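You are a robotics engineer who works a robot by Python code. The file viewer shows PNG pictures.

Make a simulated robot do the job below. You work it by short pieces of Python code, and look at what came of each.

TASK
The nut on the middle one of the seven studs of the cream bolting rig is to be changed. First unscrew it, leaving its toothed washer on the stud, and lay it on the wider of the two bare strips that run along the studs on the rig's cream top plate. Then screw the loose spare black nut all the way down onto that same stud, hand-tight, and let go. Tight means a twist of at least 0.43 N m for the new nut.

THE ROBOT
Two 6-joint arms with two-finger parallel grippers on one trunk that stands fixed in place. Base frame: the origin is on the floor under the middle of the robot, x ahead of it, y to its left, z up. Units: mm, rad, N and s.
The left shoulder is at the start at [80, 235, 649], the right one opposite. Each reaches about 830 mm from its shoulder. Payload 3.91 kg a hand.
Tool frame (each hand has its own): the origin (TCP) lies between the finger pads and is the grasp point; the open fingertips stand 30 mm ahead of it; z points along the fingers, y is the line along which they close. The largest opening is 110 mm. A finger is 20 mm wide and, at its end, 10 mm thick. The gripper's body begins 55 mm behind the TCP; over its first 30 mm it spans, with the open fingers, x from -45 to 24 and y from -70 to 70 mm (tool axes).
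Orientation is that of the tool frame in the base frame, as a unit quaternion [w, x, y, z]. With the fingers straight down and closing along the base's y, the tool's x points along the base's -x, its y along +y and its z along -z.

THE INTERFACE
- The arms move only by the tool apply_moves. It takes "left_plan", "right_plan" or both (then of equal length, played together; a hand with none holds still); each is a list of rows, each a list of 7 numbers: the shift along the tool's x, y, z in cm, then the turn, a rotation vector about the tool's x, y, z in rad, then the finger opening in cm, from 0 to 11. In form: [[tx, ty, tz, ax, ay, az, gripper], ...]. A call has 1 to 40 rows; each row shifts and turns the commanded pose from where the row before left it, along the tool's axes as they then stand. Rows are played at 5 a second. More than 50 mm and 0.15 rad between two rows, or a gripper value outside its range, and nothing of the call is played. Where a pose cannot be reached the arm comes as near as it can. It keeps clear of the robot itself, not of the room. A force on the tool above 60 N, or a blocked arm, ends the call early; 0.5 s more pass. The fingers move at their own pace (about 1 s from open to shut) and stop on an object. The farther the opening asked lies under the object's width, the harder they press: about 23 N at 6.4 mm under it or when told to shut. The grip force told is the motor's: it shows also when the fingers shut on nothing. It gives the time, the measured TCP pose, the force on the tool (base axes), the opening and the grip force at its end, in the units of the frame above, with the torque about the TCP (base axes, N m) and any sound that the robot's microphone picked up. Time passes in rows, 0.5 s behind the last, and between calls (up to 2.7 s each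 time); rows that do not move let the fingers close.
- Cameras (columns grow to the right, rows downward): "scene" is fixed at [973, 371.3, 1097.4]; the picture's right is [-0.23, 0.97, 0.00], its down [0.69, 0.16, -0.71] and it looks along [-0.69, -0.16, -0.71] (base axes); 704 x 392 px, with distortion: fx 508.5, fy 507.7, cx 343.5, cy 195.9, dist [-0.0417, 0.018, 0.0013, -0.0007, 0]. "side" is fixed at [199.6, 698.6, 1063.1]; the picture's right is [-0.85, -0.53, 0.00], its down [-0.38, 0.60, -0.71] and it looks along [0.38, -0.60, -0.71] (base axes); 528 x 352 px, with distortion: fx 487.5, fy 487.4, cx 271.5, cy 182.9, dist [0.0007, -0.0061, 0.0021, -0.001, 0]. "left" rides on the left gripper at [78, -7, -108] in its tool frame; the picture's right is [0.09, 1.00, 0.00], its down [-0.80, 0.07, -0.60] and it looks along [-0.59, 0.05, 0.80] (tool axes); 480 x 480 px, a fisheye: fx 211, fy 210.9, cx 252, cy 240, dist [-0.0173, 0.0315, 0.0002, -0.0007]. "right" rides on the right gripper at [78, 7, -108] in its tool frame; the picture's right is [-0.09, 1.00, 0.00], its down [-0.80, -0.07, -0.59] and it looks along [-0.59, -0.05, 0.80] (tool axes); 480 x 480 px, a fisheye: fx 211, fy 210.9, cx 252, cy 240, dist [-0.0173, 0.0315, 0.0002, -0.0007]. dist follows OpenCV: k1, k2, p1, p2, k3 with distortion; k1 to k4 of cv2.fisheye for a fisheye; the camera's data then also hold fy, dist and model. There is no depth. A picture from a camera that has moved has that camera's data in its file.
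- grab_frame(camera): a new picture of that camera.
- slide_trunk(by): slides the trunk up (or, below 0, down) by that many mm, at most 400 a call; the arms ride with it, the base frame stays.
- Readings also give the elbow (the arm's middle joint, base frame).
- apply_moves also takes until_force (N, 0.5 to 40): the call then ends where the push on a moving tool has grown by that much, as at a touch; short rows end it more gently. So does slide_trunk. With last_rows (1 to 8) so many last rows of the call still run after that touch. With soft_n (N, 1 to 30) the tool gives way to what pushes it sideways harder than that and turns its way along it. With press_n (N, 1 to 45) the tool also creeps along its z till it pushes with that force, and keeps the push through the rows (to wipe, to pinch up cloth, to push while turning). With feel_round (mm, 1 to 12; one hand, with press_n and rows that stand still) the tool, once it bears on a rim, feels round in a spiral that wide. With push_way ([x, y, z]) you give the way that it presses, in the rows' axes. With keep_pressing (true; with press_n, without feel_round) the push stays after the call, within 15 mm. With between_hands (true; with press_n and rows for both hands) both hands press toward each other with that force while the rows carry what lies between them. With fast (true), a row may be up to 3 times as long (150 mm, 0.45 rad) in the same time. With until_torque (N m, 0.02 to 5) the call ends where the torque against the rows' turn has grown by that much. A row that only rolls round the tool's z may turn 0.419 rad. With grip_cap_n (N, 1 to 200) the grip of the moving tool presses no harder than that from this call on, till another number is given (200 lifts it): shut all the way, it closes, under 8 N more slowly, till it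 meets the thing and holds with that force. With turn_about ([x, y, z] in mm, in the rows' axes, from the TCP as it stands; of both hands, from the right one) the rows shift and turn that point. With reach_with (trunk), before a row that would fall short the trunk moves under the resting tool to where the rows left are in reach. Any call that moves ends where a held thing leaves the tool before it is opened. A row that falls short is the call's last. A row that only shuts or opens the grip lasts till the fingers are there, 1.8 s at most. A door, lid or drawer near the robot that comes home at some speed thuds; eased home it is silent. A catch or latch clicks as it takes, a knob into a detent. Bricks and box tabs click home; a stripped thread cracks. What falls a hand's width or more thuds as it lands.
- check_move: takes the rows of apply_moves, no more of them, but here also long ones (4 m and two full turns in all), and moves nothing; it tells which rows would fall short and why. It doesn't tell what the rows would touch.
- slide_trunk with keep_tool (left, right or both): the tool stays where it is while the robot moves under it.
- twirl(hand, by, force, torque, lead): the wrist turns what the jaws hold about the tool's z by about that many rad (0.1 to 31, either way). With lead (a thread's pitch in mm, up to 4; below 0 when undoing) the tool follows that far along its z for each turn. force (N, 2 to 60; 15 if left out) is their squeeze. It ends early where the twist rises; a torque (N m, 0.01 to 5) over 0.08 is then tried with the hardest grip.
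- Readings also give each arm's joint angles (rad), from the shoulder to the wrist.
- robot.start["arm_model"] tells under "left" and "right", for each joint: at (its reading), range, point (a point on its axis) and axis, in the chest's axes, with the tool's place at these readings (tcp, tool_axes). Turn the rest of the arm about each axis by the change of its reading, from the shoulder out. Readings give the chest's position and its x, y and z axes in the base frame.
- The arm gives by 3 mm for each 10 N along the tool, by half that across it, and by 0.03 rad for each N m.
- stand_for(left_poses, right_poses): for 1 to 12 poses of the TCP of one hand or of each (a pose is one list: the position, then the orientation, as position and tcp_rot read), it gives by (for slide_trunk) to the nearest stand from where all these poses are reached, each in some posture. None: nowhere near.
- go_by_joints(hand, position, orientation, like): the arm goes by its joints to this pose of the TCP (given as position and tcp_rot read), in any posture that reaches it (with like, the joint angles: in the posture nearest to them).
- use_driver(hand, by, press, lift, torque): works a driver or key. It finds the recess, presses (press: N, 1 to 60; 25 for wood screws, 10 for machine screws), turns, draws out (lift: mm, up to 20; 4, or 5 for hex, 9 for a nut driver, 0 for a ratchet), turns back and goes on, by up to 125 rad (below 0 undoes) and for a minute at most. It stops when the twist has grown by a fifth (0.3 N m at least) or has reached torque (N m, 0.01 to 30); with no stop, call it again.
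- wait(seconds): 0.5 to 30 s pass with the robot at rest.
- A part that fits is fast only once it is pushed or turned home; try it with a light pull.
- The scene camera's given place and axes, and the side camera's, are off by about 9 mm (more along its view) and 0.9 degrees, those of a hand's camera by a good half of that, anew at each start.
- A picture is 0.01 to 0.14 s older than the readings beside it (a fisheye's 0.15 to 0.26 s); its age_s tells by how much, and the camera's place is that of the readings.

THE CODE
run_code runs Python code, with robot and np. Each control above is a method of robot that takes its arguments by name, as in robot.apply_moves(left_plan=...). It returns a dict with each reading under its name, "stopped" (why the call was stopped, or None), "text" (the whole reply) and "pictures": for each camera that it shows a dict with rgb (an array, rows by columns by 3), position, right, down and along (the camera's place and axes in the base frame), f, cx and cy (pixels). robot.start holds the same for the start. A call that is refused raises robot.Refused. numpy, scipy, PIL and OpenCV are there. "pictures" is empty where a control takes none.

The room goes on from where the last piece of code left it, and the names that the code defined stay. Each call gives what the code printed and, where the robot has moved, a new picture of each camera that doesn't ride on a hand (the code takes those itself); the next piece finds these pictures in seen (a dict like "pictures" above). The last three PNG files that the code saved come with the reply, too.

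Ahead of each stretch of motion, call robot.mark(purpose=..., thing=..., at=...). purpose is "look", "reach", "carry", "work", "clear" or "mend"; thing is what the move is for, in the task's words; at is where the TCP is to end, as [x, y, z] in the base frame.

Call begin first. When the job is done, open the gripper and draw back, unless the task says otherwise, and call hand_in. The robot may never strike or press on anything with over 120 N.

Request:
begin()

```text
The code runs in /workdir/runs/start0.
time_s: 0.0
left_position: [382.0, 403.5, 678.2]
left_tcp_rot: [-0.001, 0.0, 1.0, 0.0]
left_wrist_force: [-0.2, -0.1, -0.3]
left_wrist_torque: [-0.02, 0.04, 0.03]
left_width: 110.2
left_finger_force: 0.1
left_joint angles: [0.019, 2.48, 0.0, 1.902, 2.456, -1.326, 0.213]
left_elbow: [95.3, 450.0, 925.4]
right_position: [589.6, 114.4, 713.7]
right_tcp_rot: [0.0, 0.0, 1.0, 0.0]
right_wrist_force: [-1.4, 0.4, 0.1]
right_wrist_torque: [0.01, -0.02, -0.04]
right_width: 110.0
right_finger_force: 0.1
right_joint angles: [2.059, -0.19, 0.0, 0.147, 0.48, -2.011, 0.646]
right_elbow: [367.2, -45.5, 799.6]
trunk travel left (down, up): [-144.0, 796.0]
chest position: [2.7, 0.5, 649.9]
chest axes: [[1.0, 0.0, -0.0037], [0.0, 1.0, -0.0025], [0.0037, 0.0025, 1.0]]
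at 0 s; pictures: scene, side
```

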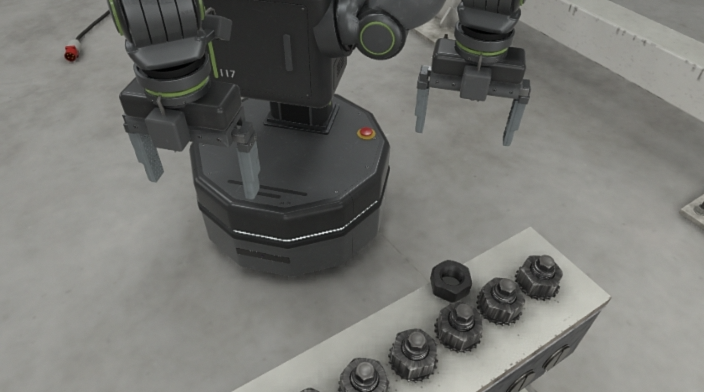

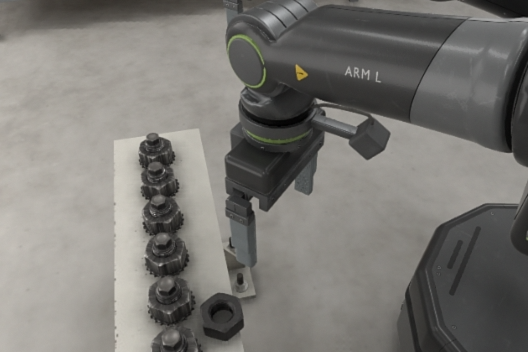

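```python
import cv2, json
from PIL import Image
print(robot.start.keys())
print(json.dumps(robot.start['arm_model'],default=lambda o: np.asarray(o).tolist()))
P={}
for c in ['scene','side','left','right']:
    r=robot.grab_frame(camera=c)
    p=r['pictures'][c]; P[c]=p
    print(c,{k:v for k,v in p.items() if k!='rgb'})
def up(im,name,s=3,box=None):
    if box: im=im[box[1]:box[3],box[0]:box[2]]
    Image.fromarray(cv2.resize(im,None,fx=s,fy=s,interpolation=cv2.INTER_CUBIC)).save(name)
up(P['left']['rgb'],'l.png',2);up(P['right']['rgb'],'r.png',2)
up(P['scene']['rgb'],'s.png',4,(300,200,640,392))
print(r['text'])
```

```text
dict_keys(['stopped', 'text', 'time_s', 'left_position', 'left_tcp_rot', 'left_wrist_force', 'left_wrist_torque', 'left_width', 'left_finger_force', 'left_joint angles', 'left_elbow', 'right_position', 'right_tcp_rot', 'right_wrist_force', 'right_wrist_torque', 'right_width', 'right_finger_force', 'right_joint angles', 'right_elbow', 'trunk travel left (down, up)', 'chest position', 'chest axes', 'pictures', 'arm_model'])
{"left": {"at": [0.0199, 2.48064, 0.0, 1.90241, 2.45533, -1.32732, 0.21258], "range": [[-1.15192, 2.96706], [-0.40143, 2.56563], [0.0, 0.0], [0.03491, 2.51327], [-2.86234, 2.86234], [-2.00713, 2.00713], [-3.00197, 3.00197]], "point": [[77.6, 163.4, 0.9], [77.9, 233.4, 1.1], [76.3, 297.6, 84.1], [92.6, 447.5, 278.3], [187.0, 440.1, 271.5], [374.4, 399.9, 225.0], [374.7, 400.1, 170.0]], "axis": [[0.0009, -0.9683, -0.2498], [0.9997, -0.005, 0.023], [0.0, 0.0, 0.0], [0.018, 0.7909, -0.6117], [-0.9502, 0.2039, 0.2357], [-0.2111, -0.9774, -0.0054], [-0.0065, -0.0041, 1.0]], "slides": [false, false, false, false, false, false, false], "tcp": [375.6, 400.6, 35.0], "tool_axes": [[-1.0, 0.0001, -0.0065], [0.0001, 1.0, 0.0041], [0.0065, 0.0041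, -1.0]]}, "right": {"at": [2.05896, -0.18989, 0.0, 0.14696, 0.47962, -2.00992, 0.64595], "range": [[-1.15192, 2.96706], [-0.40143, 2.56563], [0.0, 0.0], [0.03491, 2.51327], [-2.86234, 2.86234], [-2.00713, 2.00713], [-3.00197, 3.00197]], "point": [[77.6, -166.6, 0.1], [92.8, -230.4, 24.6], [176.6, -176.1, 57.2], [362.6, -45.2, 150.2], [441.1, 2.4, 174.3], [583.2, 109.5, 259.5], [583.5, 109.7, 204.5]], "axis": [[-0.0009, -0.9695, 0.245], [0.4722, -0.2164, -0.8545], [0.0, 0.0, 0.0], [0.3745, -0.8283, 0.4167], [0.7202, 0.5429, 0.4319], [0.6017, -0.7987, 0.0006], [0.0064, 0.004, -1.0]], "slides": [false, false, false, false, false, false, false], "tcp": [584.4, 110.3, 69.5], "tool_axes": [[-1.0, 0.0004, -0.0064], [0.0003, 1.0, 0.004], [0.0064, 0.004, -1.0]]}}
scene {'position': array([ 973. ,  371.3, 1097.4]), 'right': array([-0.2258,  0.9742,  0.    ]), 'down': array([ 0.688 ,  0.1595, -0.708 ]), 'along': array([-0.6897, -0.1599, -0.7062]), 'f': 508.5, 'cx': 343.5, 'cy': 195.9, 'fy': 507.7, 'dist': array([-0.0417,  0.018 ,  0.0013, -0.0007,  0.    ]), 'model': 'radial', 'age_s': 0.081}
side {'position': array([ 199.6,  698.6, 1063.1]), 'right': array([-0.847 , -0.5316,  0.    ]), 'down': array([-0.3766,  0.6   , -0.7058]), 'along': array([ 0.3752, -0.5978, -0.7084]), 'f': 487.5, 'cx': 271.5, 'cy': 182.9, 'fy': 487.4, 'dist': array([ 0.0007, -0.0061,  0.0021, -0.001 ,  0.    ]), 'model': 'radial', 'age_s': 0.091}
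left {'position': array([303.5, 397. , 788.5]), 'right': array([-0.0885,  0.996 , -0.0013]), 'down': array([0.8019, 0.072 , 0.5933]), 'along': array([ 0.591 ,  0.0515, -0.805 ]), 'f': 211.0, 'cx': 252.0, 'cy': 240.0, 'fy': 210.9, 'dist': array([-0.0173,  0.0315,  0.0002, -0.0007]), 'model': 'fisheye', 'age_s': 0.19}
right {'position': array([511.7, 121.3, 821. ]), 'right': array([ 8.700e-02,  9.962e-01, -9.000e-04]), 'down': array([ 0.8015, -0.0695,  0.5938]), 'along': array([ 0.5915, -0.0524, -0.8045]), 'f': 211.0, 'cx': 252.0, 'cy': 240.0, 'fy': 210.9, 'dist': array([-0.0173,  0.0315,  0.0002, -0.0007]), 'model': 'fisheye', 'age_s': 0.172}
taken
at 0 s; pictures: l.png, r.png, s.png
```

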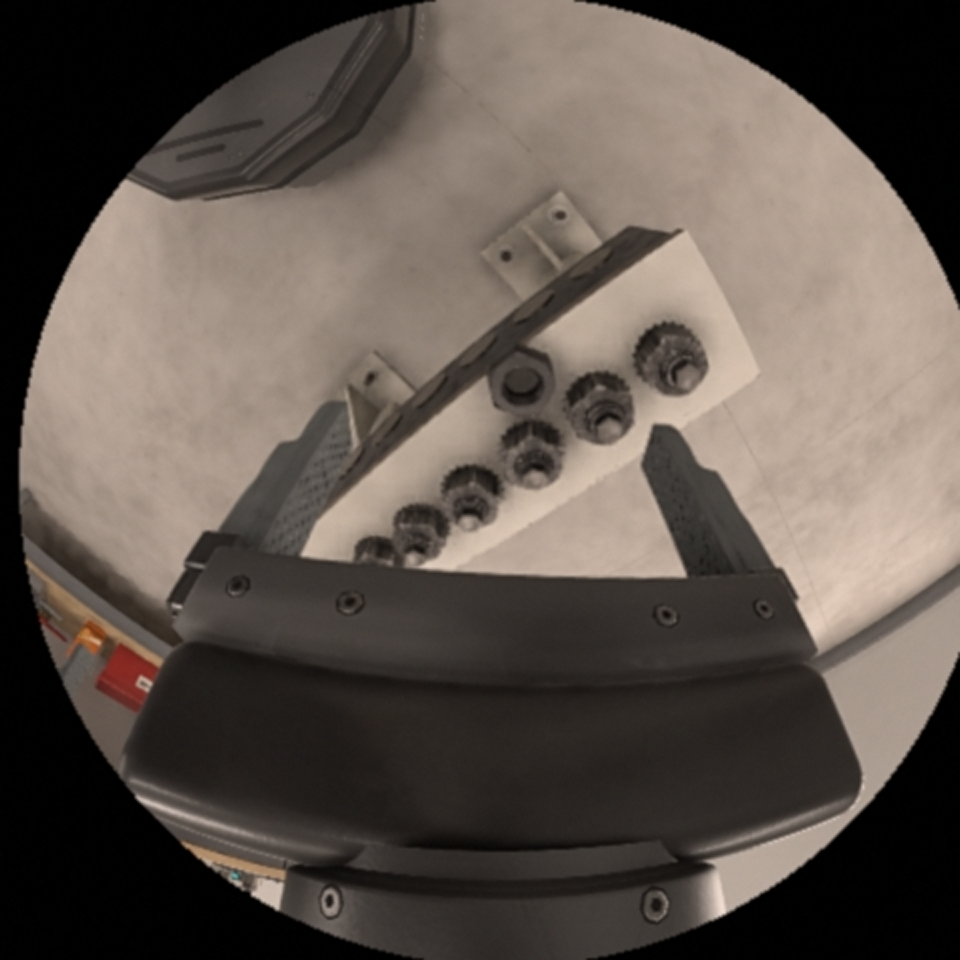

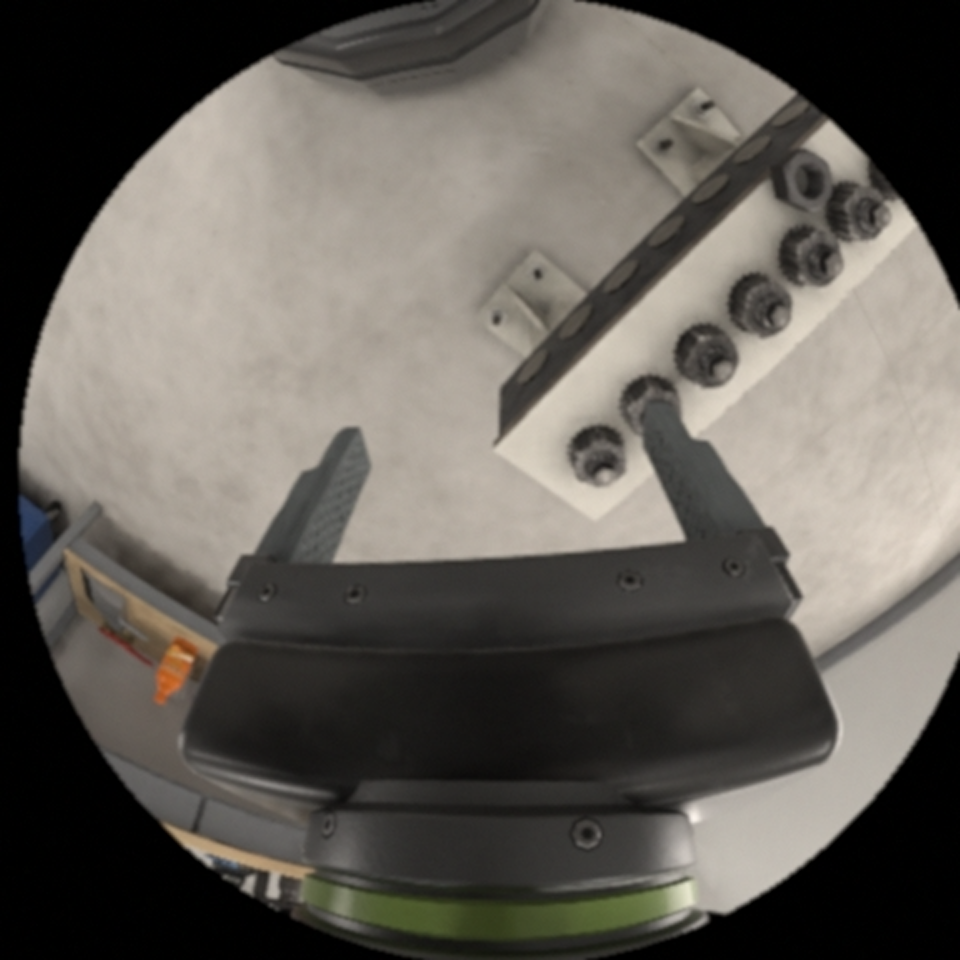

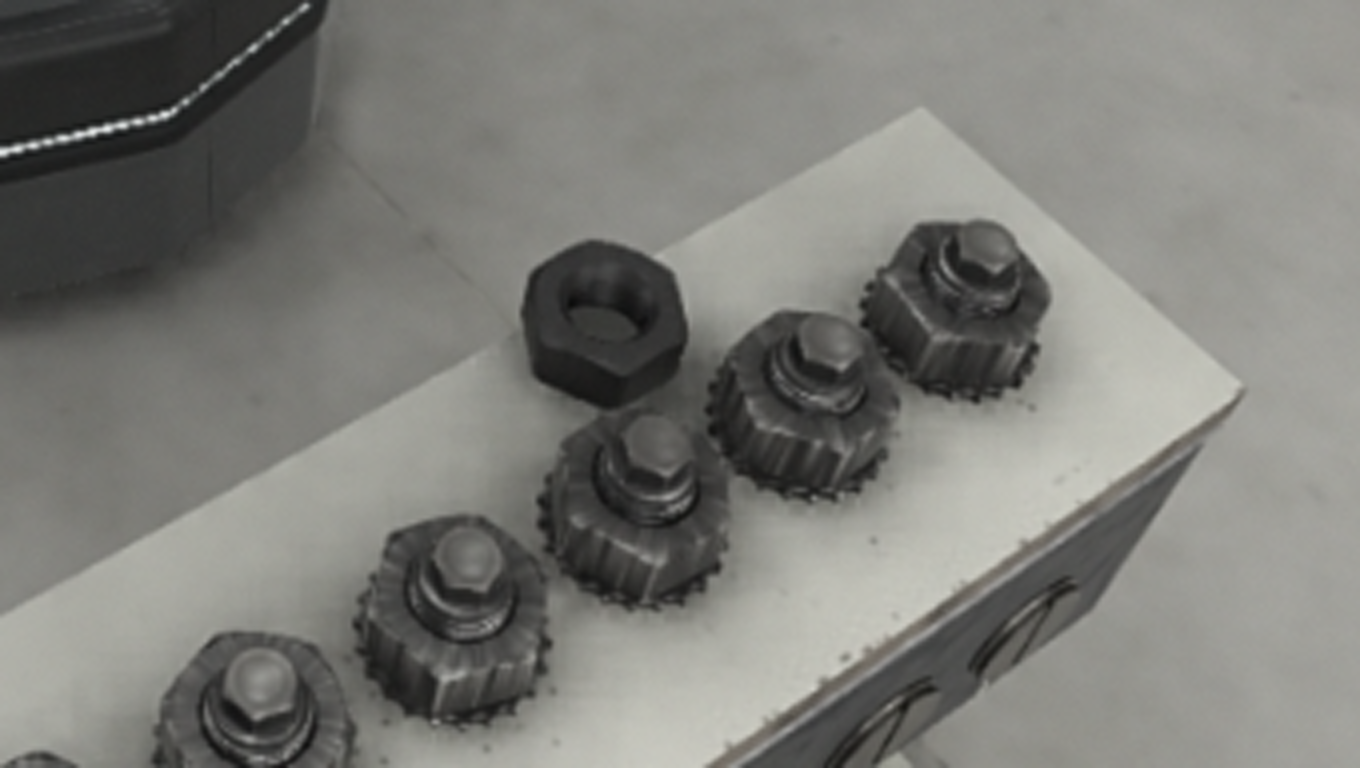

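```python
def avg(c,n=6):
    ims=[];
    for i in range(n):
        p=robot.grab_frame(camera=c)['pictures'][c]; ims.append(p['rgb'].astype(float))
    p=dict(p); p['rgb']=np.clip(np.mean(ims,0)+0.5,0,255).astype(np.uint8)
    print(c,np.std(ims,0).mean())
    return p
P0={c:avg(c) for c in P}
up(P0['left']['rgb'],'l.png',6,(150,100,390,300));up(P0['right']['rgb'],'r.png',6,(240,40,460,270))
up(P0['side']['rgb'],'s.png',5,(90,112,290,352))
```

```text
scene 0.6629619077420368
side 0.6642578791209521
left 3.5469462221711012
right 1.8767401647877746
at 0 s; pictures: l.png, r.png, s.png
```

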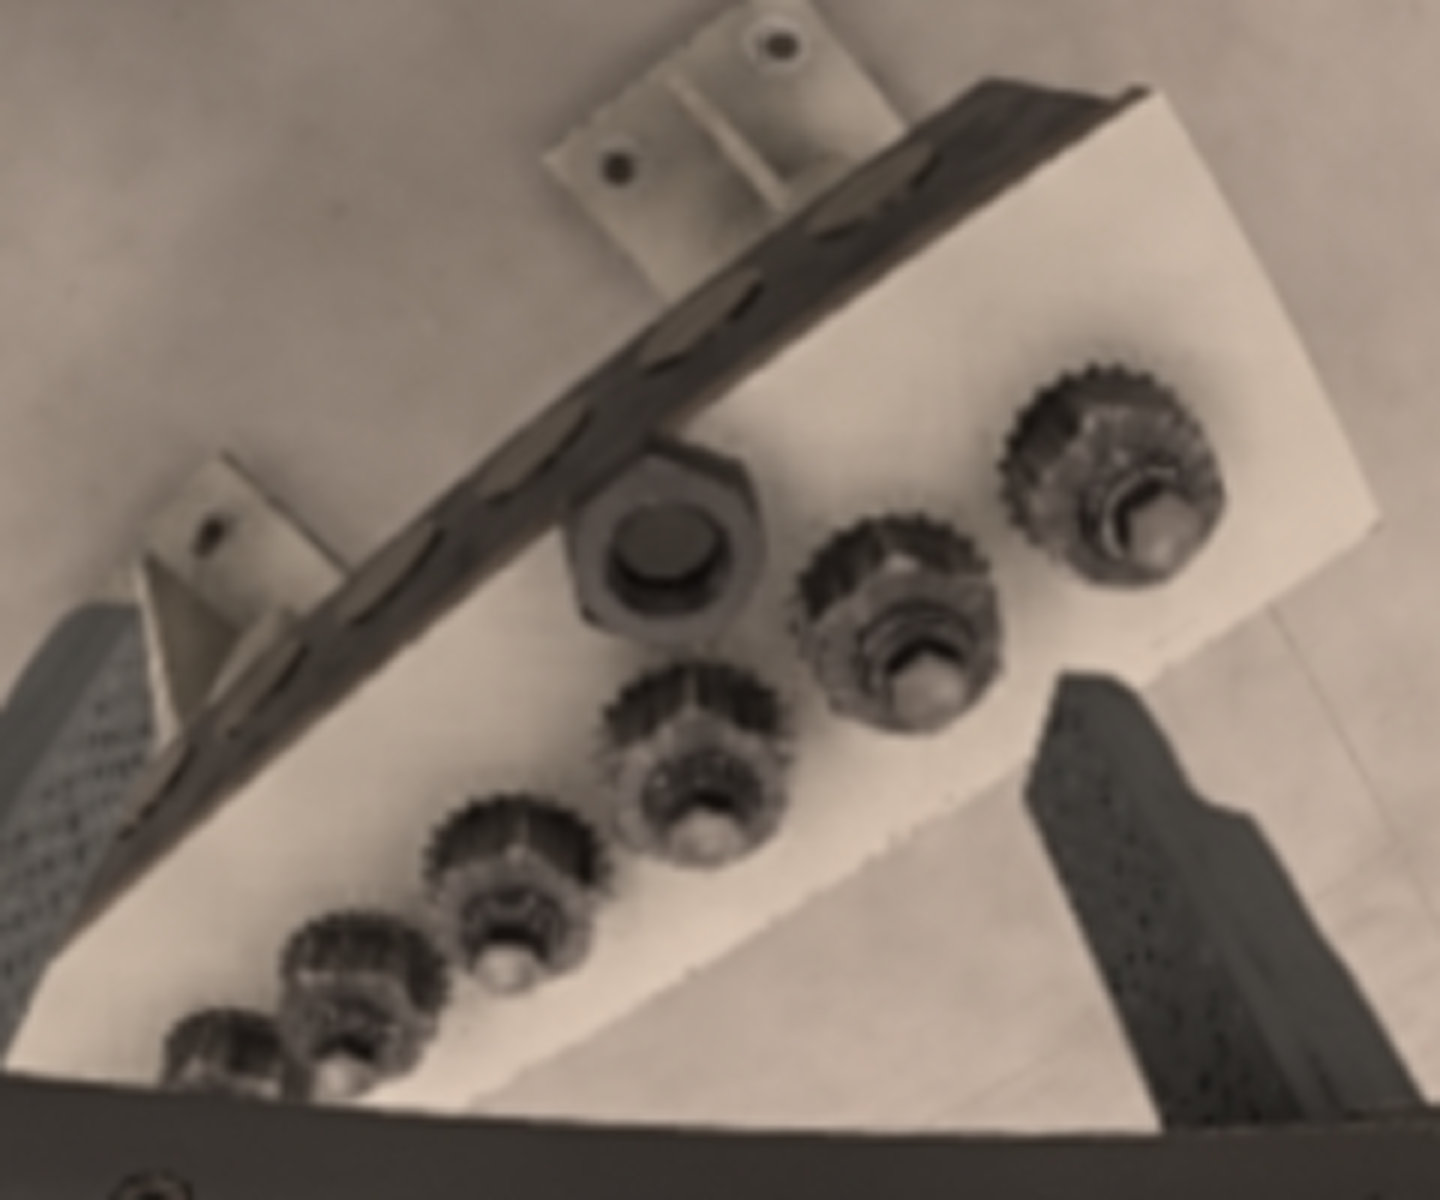

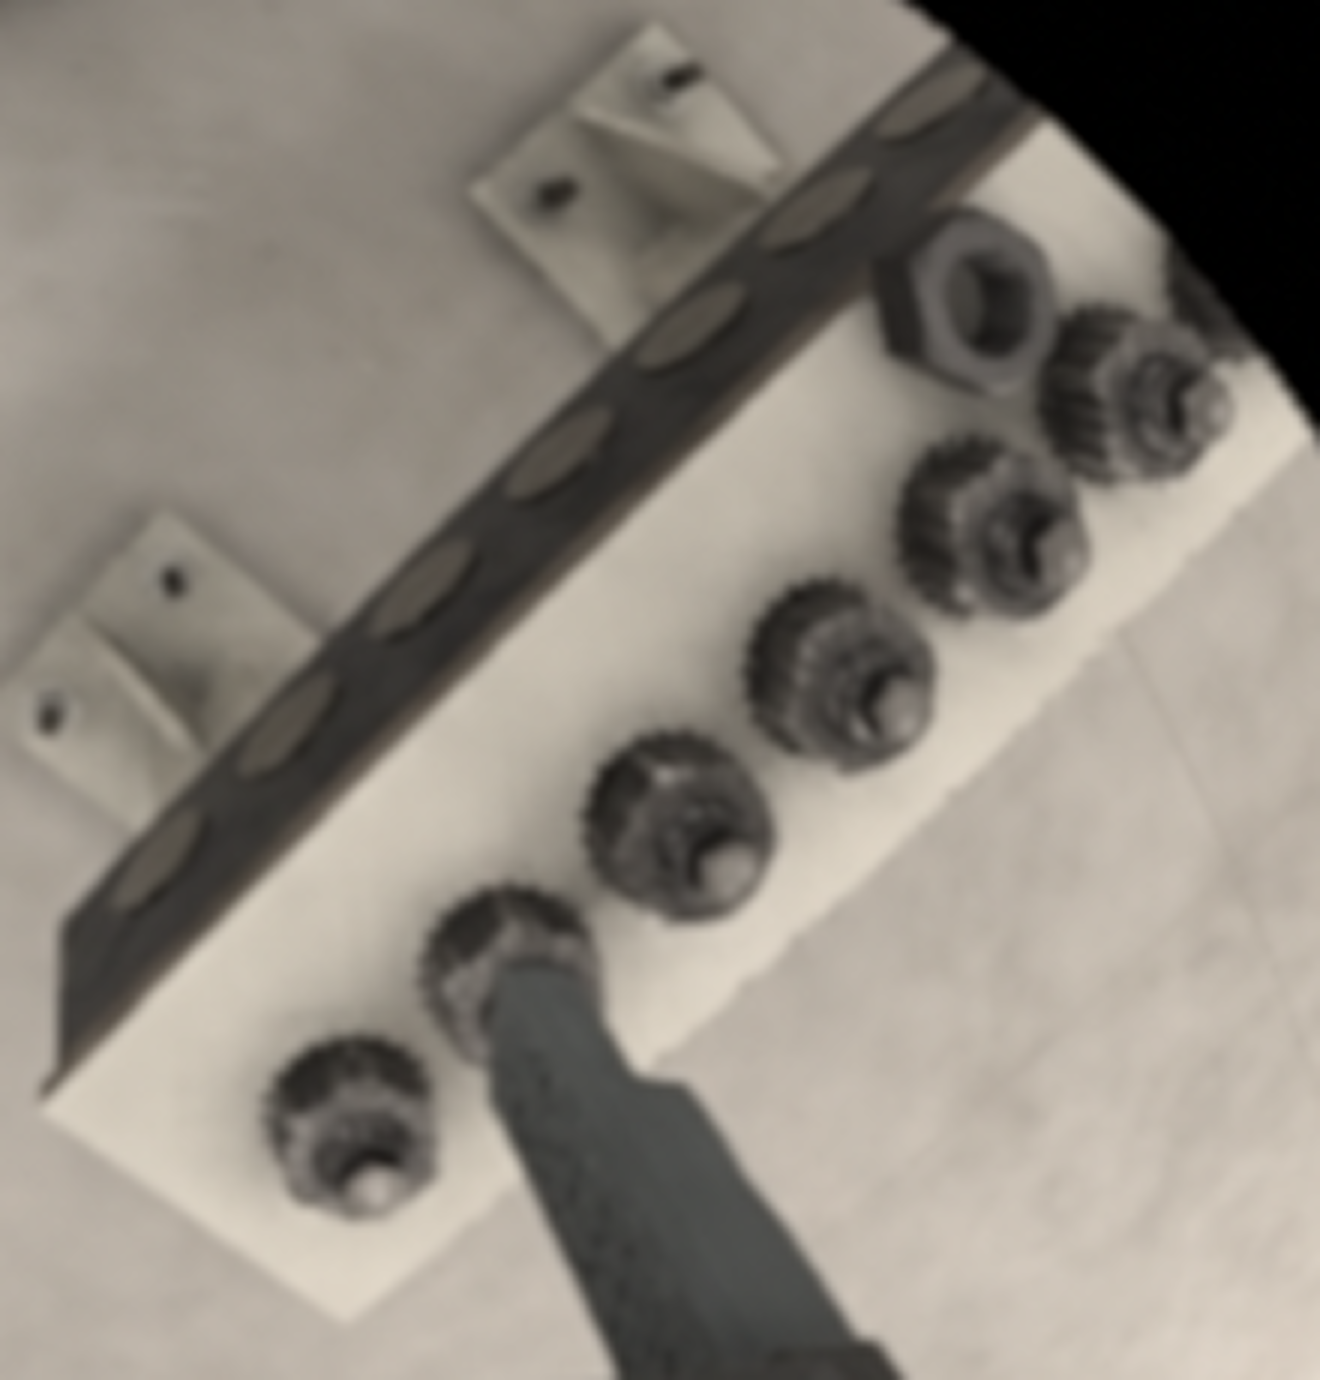

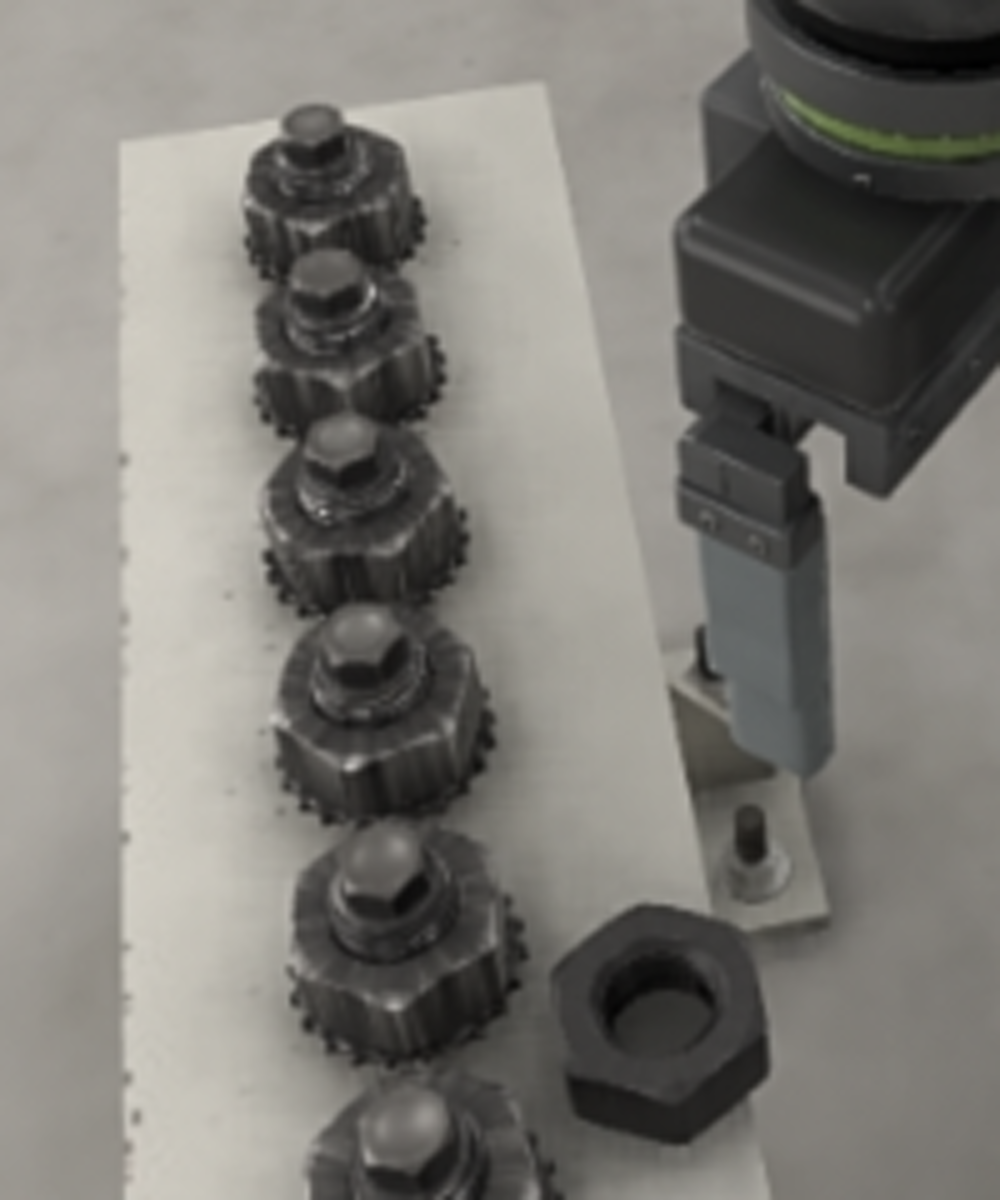

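```python
from scipy.spatial.transform import Rotation as Ro
from scipy.optimize import least_squares
np.set_printoptions(precision=3,suppress=True)
def camR(p):
    R=np.array([p['right'],p['down'],p['along']]).T
    u,s,v=np.linalg.svd(R); return u@v
def proj(p,X,d=np.zeros(6)):
    X=np.atleast_2d(np.array(X,float))
    R=camR(p); pos=np.array(p['position'])+R@d[:3]; R=R@Ro.from_rotvec(d[3:]).as_matrix()
    c=(X-pos)@R
    k=p['dist']
    if p['model']=='fisheye':
        r=np.hypot(c[:,0],c[:,1]); th=np.arctan2(r,c[:,2])
        td=th*(1+k[0]*th**2+k[1]*th**4+k[2]*th**6+k[3]*th**8)
        x=c[:,0]/r*td;y=c[:,1]/r*td
    else:
        a=c[:,0]/c[:,2];b=c[:,1]/c[:,2];r2=a*a+b*b
        g=1+k[0]*r2+k[1]*r2**2+k[4]*r2**3
        x=a*g+2*k[2]*a*b+k[3]*(r2+2*a*a); y=b*g+k[2]*(r2+2*b*b)+2*k[3]*a*b
    return np.stack([p['f']*x+p['cx'],p['fy']*y+p['cy']],1)
def un(u,v,s,ox,oy): return np.array([(u+.5)/s-.5+ox,(v+.5)/s-.5+oy])
obs=[]
def add(cam,p,s,ox,oy,**pts):
    for k,(u,v) in pts.items(): obs.append((cam,p,k,un(u,v,s,ox,oy)))
add('scene',P0['scene'],4,300,200,S1=(988,243),S2=(830,340),S3=(657,443),S4=(468,556),S5=(259,679),A=(921,106),B=(1243,388),N=(606,298))
add('left',P0['left'],6,150,100,S1=(1162,532),S2=(928,688),S3=(706,834),S4=(508,970),S5=(340,1078),A=(1158,92),B=(1380,520),N=(667,548),F1=(543,160))
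add('right',P0['right'],6,240,40,S2=(1210,407),S3=(1062,551),S4=(899,708),S5=(727,870),S7=(372,1187),C=(42,1108),D=(347,1326),N=(985,303),F1=(470,190),F2=(165,510))
add('side',P0['side'],5,90,112,S7=(313,123),S6=(326,272),S5=(341,438),S4=(364,632),S3=(385,856),S2=(405,1123),C=(544,81),D=(120,144),N=(658,995),F2=(830,915))
cams=['scene','side','left','right']
def ba(extra=None,verbose=True):
    names=sorted({o[2] for o in obs})
    def f(x):
        D={c:x[6*i:6*i+6] for i,c in enumerate(cams)}
        X={n:x[24+3*i:27+3*i] for i,n in enumerate(names)}
        r=[(proj(p,X[k],D[c])[0]-uv)/0.5 for c,p,k,uv in obs]
        for c in cams:
            s=1 if c in('scene','side') else .55
            r.append(D[c]/(s*np.array([5,5,7,.009,.009,.009])))
        for grp in (['A','B','C','D'],['S%d'%i for i in range(1,8)]):
            z=np.array([X[g][2] for g in grp]); r.append((z-z.mean())/0.5)
        if extra: r+=extra(X,D)
        return np.concatenate(r)
    x0=np.concatenate([np.zeros(24)]+[[550,350,500 if n[0]!='F' else 0] for n in names])
    s=least_squares(f,x0,x_scale='jac')
    x=s.x
    D={c:x[6*i:6*i+6] for i,c in enumerate(cams)}
    X={n:x[24+3*i:27+3*i] for i,n in enumerate(names)}
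    sd=np.sqrt(np.diag(np.linalg.pinv(s.jac.T@s.jac)))
    if verbose:
        print('cost',s.cost,len(s.fun)-len(x))
        for c in cams: print(c,D[c])
        for i,n in enumerate(names): print(n,X[n],sd[24+3*i:27+3*i])
    return X,D
X,D=ba()
u=X['S1']-X['S7'];print(np.linalg.norm(u)/6);u/=np.linalg.norm(u);v=np.cross([0,0,1],u);print(u,v,np.degrees(np.arctan2(u[1],u[0])))
for n in X: print(n,(X[n]-X['S4'])@u,(X[n]-X['S4'])@v)
```

```text
cost 17.89721715185175 43
scene [-2.381 -0.963  6.992 -0.005 -0.    -0.007]
side [ 3.008  2.096 -6.777 -0.001 -0.004  0.004]
left [0.574 0.05  6.796 0.003 0.002 0.003]
right [-0.344  1.937 -4.565  0.001 -0.001 -0.002]
A [293.798 561.435 399.86 ] [2.932 3.213 4.734]
B [419.496 687.397 399.638] [2.731 4.    4.694]
C [774.869  83.648 399.799] [4.194 3.219 4.729]
D [902.113 211.024 399.782] [5.108 2.853 4.723]
F1 [379.964 364.729  20.697] [ 3.438  3.339 10.883]
F2 [583.627 168.058   8.783] [4.006 3.663 9.765]
N [456.889 427.795 426.972] [2.398 2.389 4.15 ]
S1 [418.734 569.031 458.208] [2.502 3.029 3.869]
S2 [479.202 508.589 458.159] [2.404 2.64  3.852]
S3 [539.404 447.691 457.981] [2.504 2.409 3.84 ]
S4 [600.664 387.076 458.029] [2.689 2.27  3.836]
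S5 [661.839 326.367 458.251] [2.948 2.234 3.841]
S6 [722.678 267.113 458.122] [3.608 2.621 3.868]
S7 [783.425 205.573 458.102] [3.878 2.55  3.873]
85.81342412237535
[-0.708  0.706  0.   ] [-0.706 -0.708  0.   ] 135.09703238115173
A 340.423289838341 93.12023646164816
B 340.30897765733323 -84.82973707256394
C -337.59427858174826 91.94599580353642
D -337.80616126036693 -88.09719734052626
F1 140.45773057176166 171.62282872799997
F2 -142.63151977115345 167.15783963069515
N 130.57425394360823 72.6507028416702
S1 257.3058485642004 -0.45319595217409697
S2 171.80911884731083 -0.32673990503835815
S3 86.17952536110852 0.3107604650224524
S4 0.0 0.0
S5 -86.18521983715803 -0.18274641311818718
S6 -171.10581629870222 -1.1604767543918928
S7 -257.5746961700517 -0.45319595217408387
at 0 s; pictures: none, as the robot has not moved
```

```python
def ortho(p,d,c0,z,ex,ey,wx,wy,s):
    a=(np.arange(int(2*wx*s))+.5)/s-wx; b=(np.arange(int(2*wy*s))+.5)/s-wy
    A,B=np.meshgrid(a,b)
    Q=np.array([c0[0],c0[1],z])+A[...,None]*ex+B[...,None]*ey
    uv=proj(p,Q.reshape(-1,3),d).reshape(A.shape+(2,)).astype(np.float32)
    return cv2.remap(p['rgb'],uv[...,0],uv[...,1],cv2.INTER_CUBIC)
u[2]=0;v[2]=0
ims=[]
for c in cams:
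    im=ortho(P0[c],D[c],X['S4'],399.8,-u,v,360,110,2).copy()
    for k in range(-3,4):
        cv2.circle(im,(int(720+k*85.8*2),220),68,(255,0,0),1)
    for vv in(-90,90): cv2.line(im,(0,220+2*vv),(1440,220+2*vv),(0,255,0),1)
    ims.append(im)
Image.fromarray(np.vstack(ims)).save('o.png')
ims=[]
for c in cams:
    im=ortho(P0[c],D[c],X['S4']+u*50+v*30,429,-u,v,140,80,3).copy()
    ims.append(im)
Image.fromarray(np.vstack([np.hstack(ims[:2]),np.hstack(ims[2:])])).save('o2.png')
```

```text
at 0 s; pictures: o.png, o2.png
```

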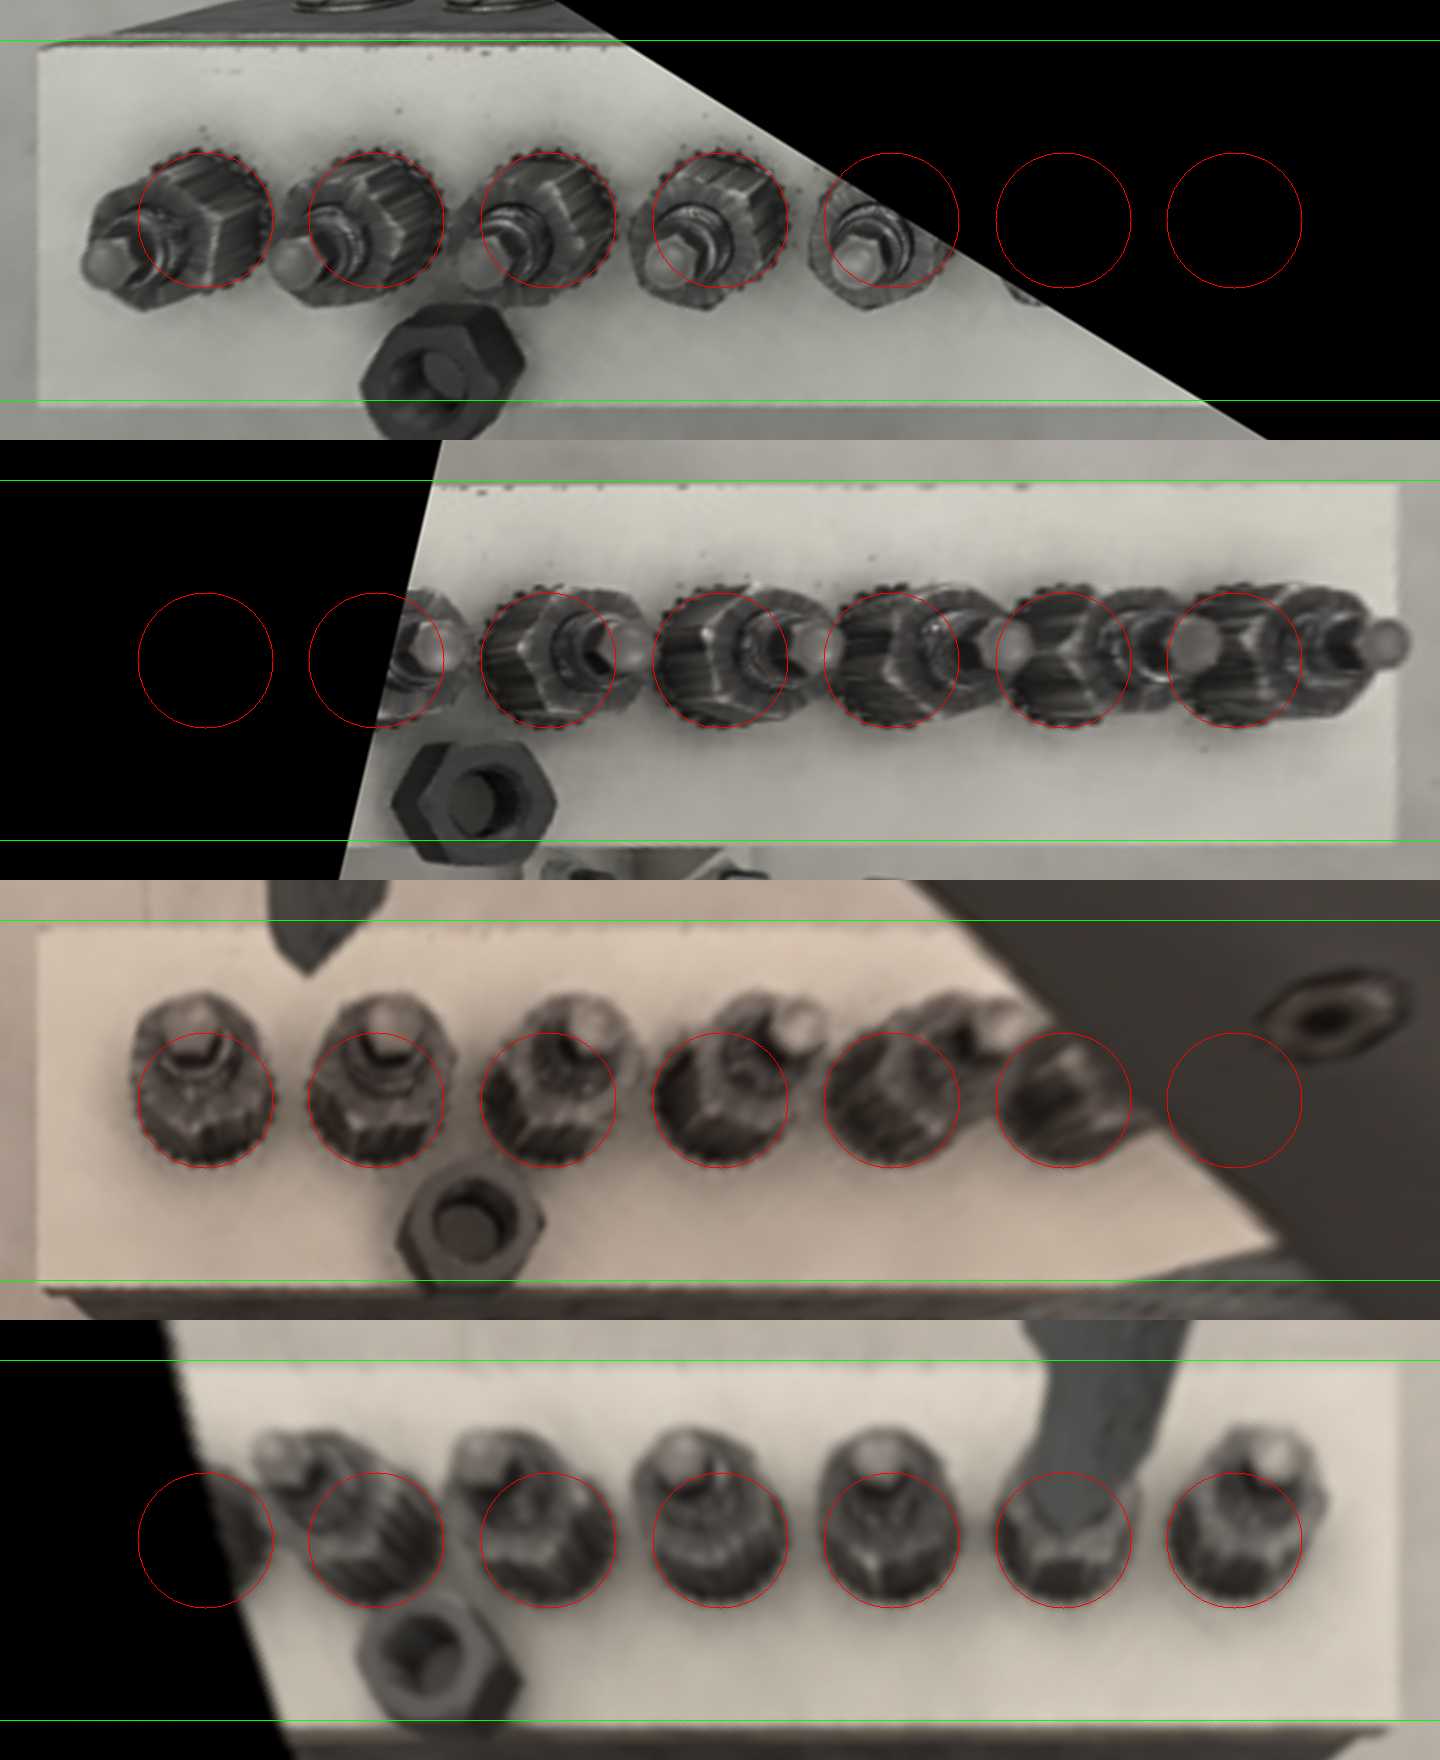

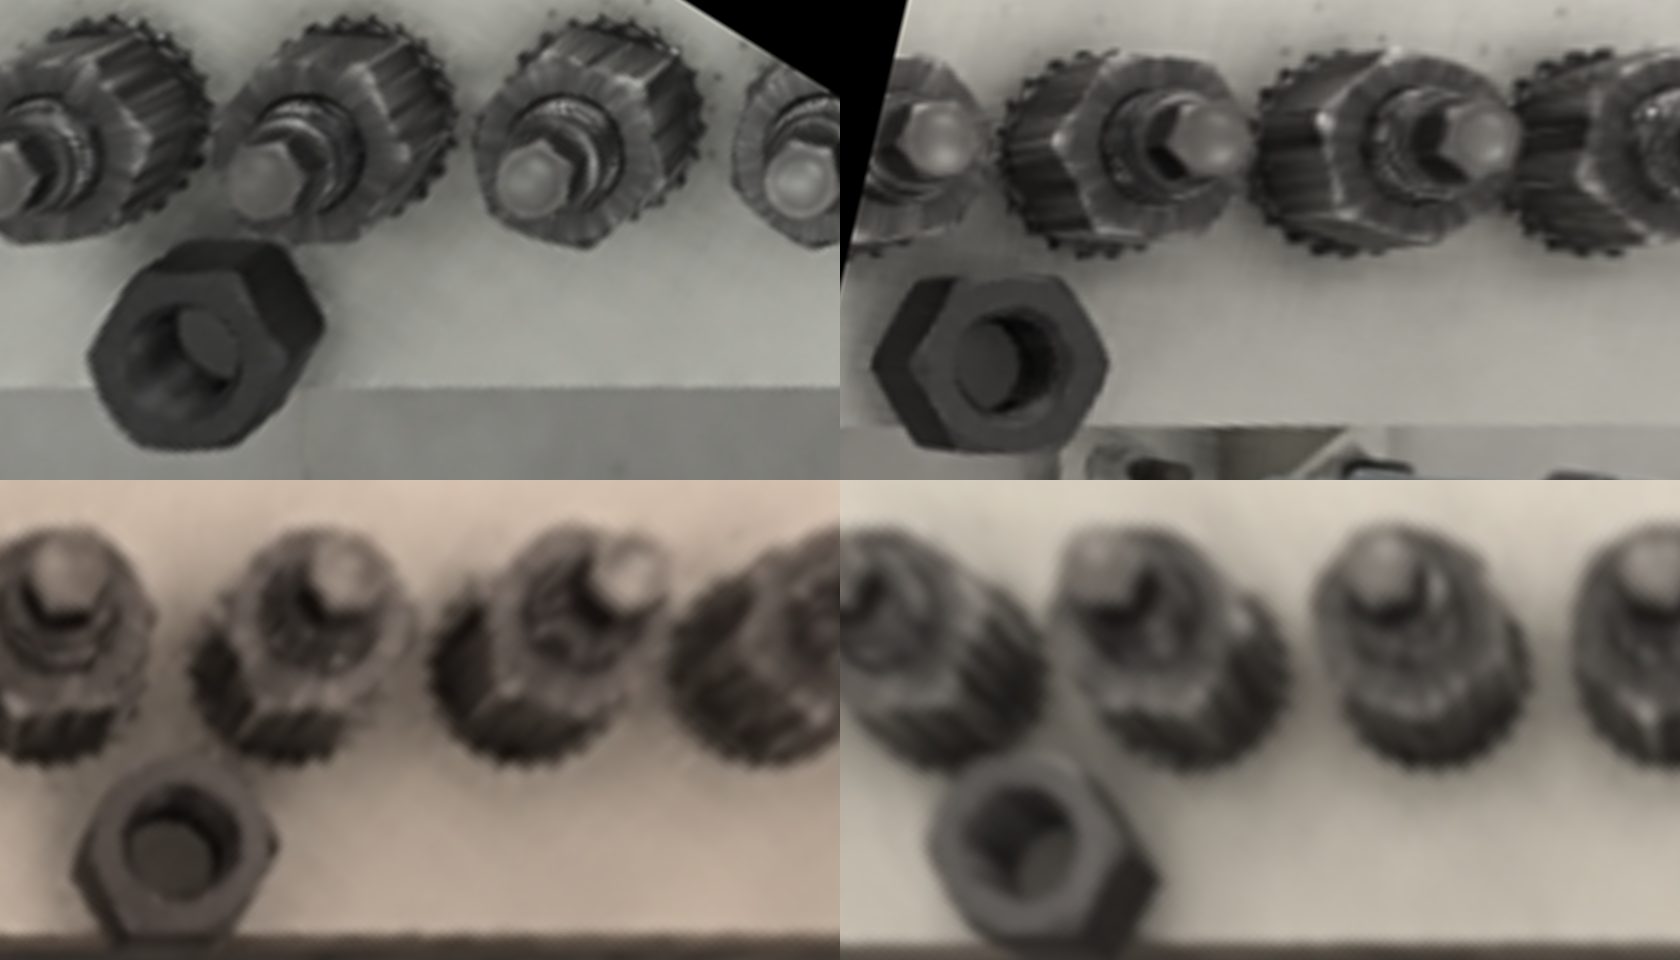

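```python
AM=robot.start['arm_model']['left']
def fk(q,st=None,AM=AM,full=False):
    st=st or robot.start
    R=np.eye(3);t=np.zeros(3);pts=[]
    for i in range(7):
        a=np.array(AM['axis'][i],float);p=np.array(AM['point'][i],float)
        pts.append(R@p+t)
        if np.linalg.norm(a)<.5: continue
        Ri=Ro.from_rotvec(a/np.linalg.norm(a)*(q[i]-AM['at'][i])).as_matrix()
        t=t+R@(p-Ri@p);R=R@Ri
    C=np.array(st['chest axes']).T;c=np.array(st['chest position'])
    if full: return [C@p+c for p in pts]
    return C@(R@np.array(AM['tcp'])+t)+c, C@R@np.array(AM['tool_axes']).T
def Rdown(ydeg):  # closing direction (tool y) at this base angle
    a=np.radians(ydeg); y=np.array([np.cos(a),np.sin(a),0]);z=np.array([0,0,-1.]);return np.array([np.cross(y,z),y,z]).T
def ik(p,R,q0):
    def f(q):
        a,B=fk(q); return np.r_[a-p,300*Ro.from_matrix(B.T@R).as_rotvec(),q[2]]
    return least_squares(f,q0).x
q0=np.array(robot.start['left_joint angles']);print(fk(q0))
q=q0
p0=np.array(robot.start['left_position'])
for t in np.linspace(0,1,6):
    q=ik(p0+(np.array([600.7,387,440])-p0)*t,Rdown(86),q);print(q)
print(fk(q,full=True))
qs=q
for nm,p,y in [('lay',[647,251,438],135),('layhi',[647,251,510],135),('spare',[457,428,438],45)]:
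    q=ik(np.array(p),Rdown(y),qs);print(nm,q,fk(q,full=True)[3:])
def qof(R): x=Ro.from_matrix(R).as_quat(); return [x[3],x[0],x[1],x[2]]
def Rof(q): return Ro.from_quat([q[1],q[2],q[3],q[0]]).as_matrix()
def rows_from(p,R,poses):
    out=[]
    for p2,R2,g in poses:
        out.append(list(R.T@(np.array(p2)-p)/10)+list(Ro.from_matrix(R.T@R2).as_rotvec())+[g/10]); p=np.array(p2,float);R=R2
    return [[float(x) for x in r] for r in out]
R0=Rof(robot.start['left_tcp_rot'])
rows=rows_from(p0,R0,[([600.7,387,505],Rdown(-34),74),([600.7,387,440],Rdown(-34),74),([600.7,387,440],Rdown(116),74),([600.7,387,440],Rdown(266),74),([600.7,387,510],Rdown(266),74),([647,251,510],Rdown(135),74),([647,251,438],Rdown(135),74)])
print(robot.check_move(left_plan=rows)['text'])
up(P0['scene']['rgb'],'s.png',7,(400,20,550,160))
```

```text
(array([378.717, 401.167, 682.233]), array([[-1.   , -0.001,  0.003],
       [-0.001,  1.   ,  0.   ],
       [-0.003,  0.   , -1.   ]]))
[-0.003  2.483  0.     1.894  2.457 -1.314  0.132]
[-0.267  2.626  0.     1.836  2.581 -1.084  0.007]
[-0.512  2.767  0.     1.735  2.765 -0.922 -0.139]
[-0.735  2.895  0.     1.593  2.973 -0.842 -0.285]
[-0.946  3.003 -0.     1.404  3.161 -0.834 -0.395]
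[-1.158  3.092 -0.     1.153  3.299 -0.887 -0.446]
[array([ 80.303, 163.902, 650.104]), array([ 64.44 , 231.329, 660.208]), array([156.305, 251.379, 706.816]), array([378.814, 302.845, 797.873]), array([458.484, 330.936, 754.558]), array([600.715, 387.108, 630.007]), array([600.681, 387.055, 575.005])]
lay [-1.191  3.371  0.     0.981  3.432 -0.994  0.604] [array([396.629, 210.876, 770.214]), array([484.429, 221.197, 735.616]), array([646.99 , 251.068, 628.007]), array([646.946, 251.022, 573.005])]
layhi [-1.066  3.337 -0.     0.984  3.391 -1.115  0.625] [array([380.731, 212.856, 810.3  ]), array([472.189, 222.706, 786.827]), array([646.991, 251.067, 700.007]), array([646.946, 251.022, 645.005])]
spare [-0.876  2.763 -0.     1.776  2.812 -0.535 -0.975] [array([297.125, 390.827, 867.901]), array([358.334, 409.152, 797.686]), array([457.065, 428.1  , 628.007]), array([457.022, 428.054, 573.005])]
left hand would fall short: row 1, 2, 3, 4, 5, 6, 7 (row 1: joint 2 at its end (1 is at the shoulder); short by 248.0 mm and 1.902 rad; the last pose is in reach with the trunk moved by 100.0 mm; with reach_with the robot looks for a place from which the rows are in reach)
at 0 s; pictures: scene, side, s.png
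```

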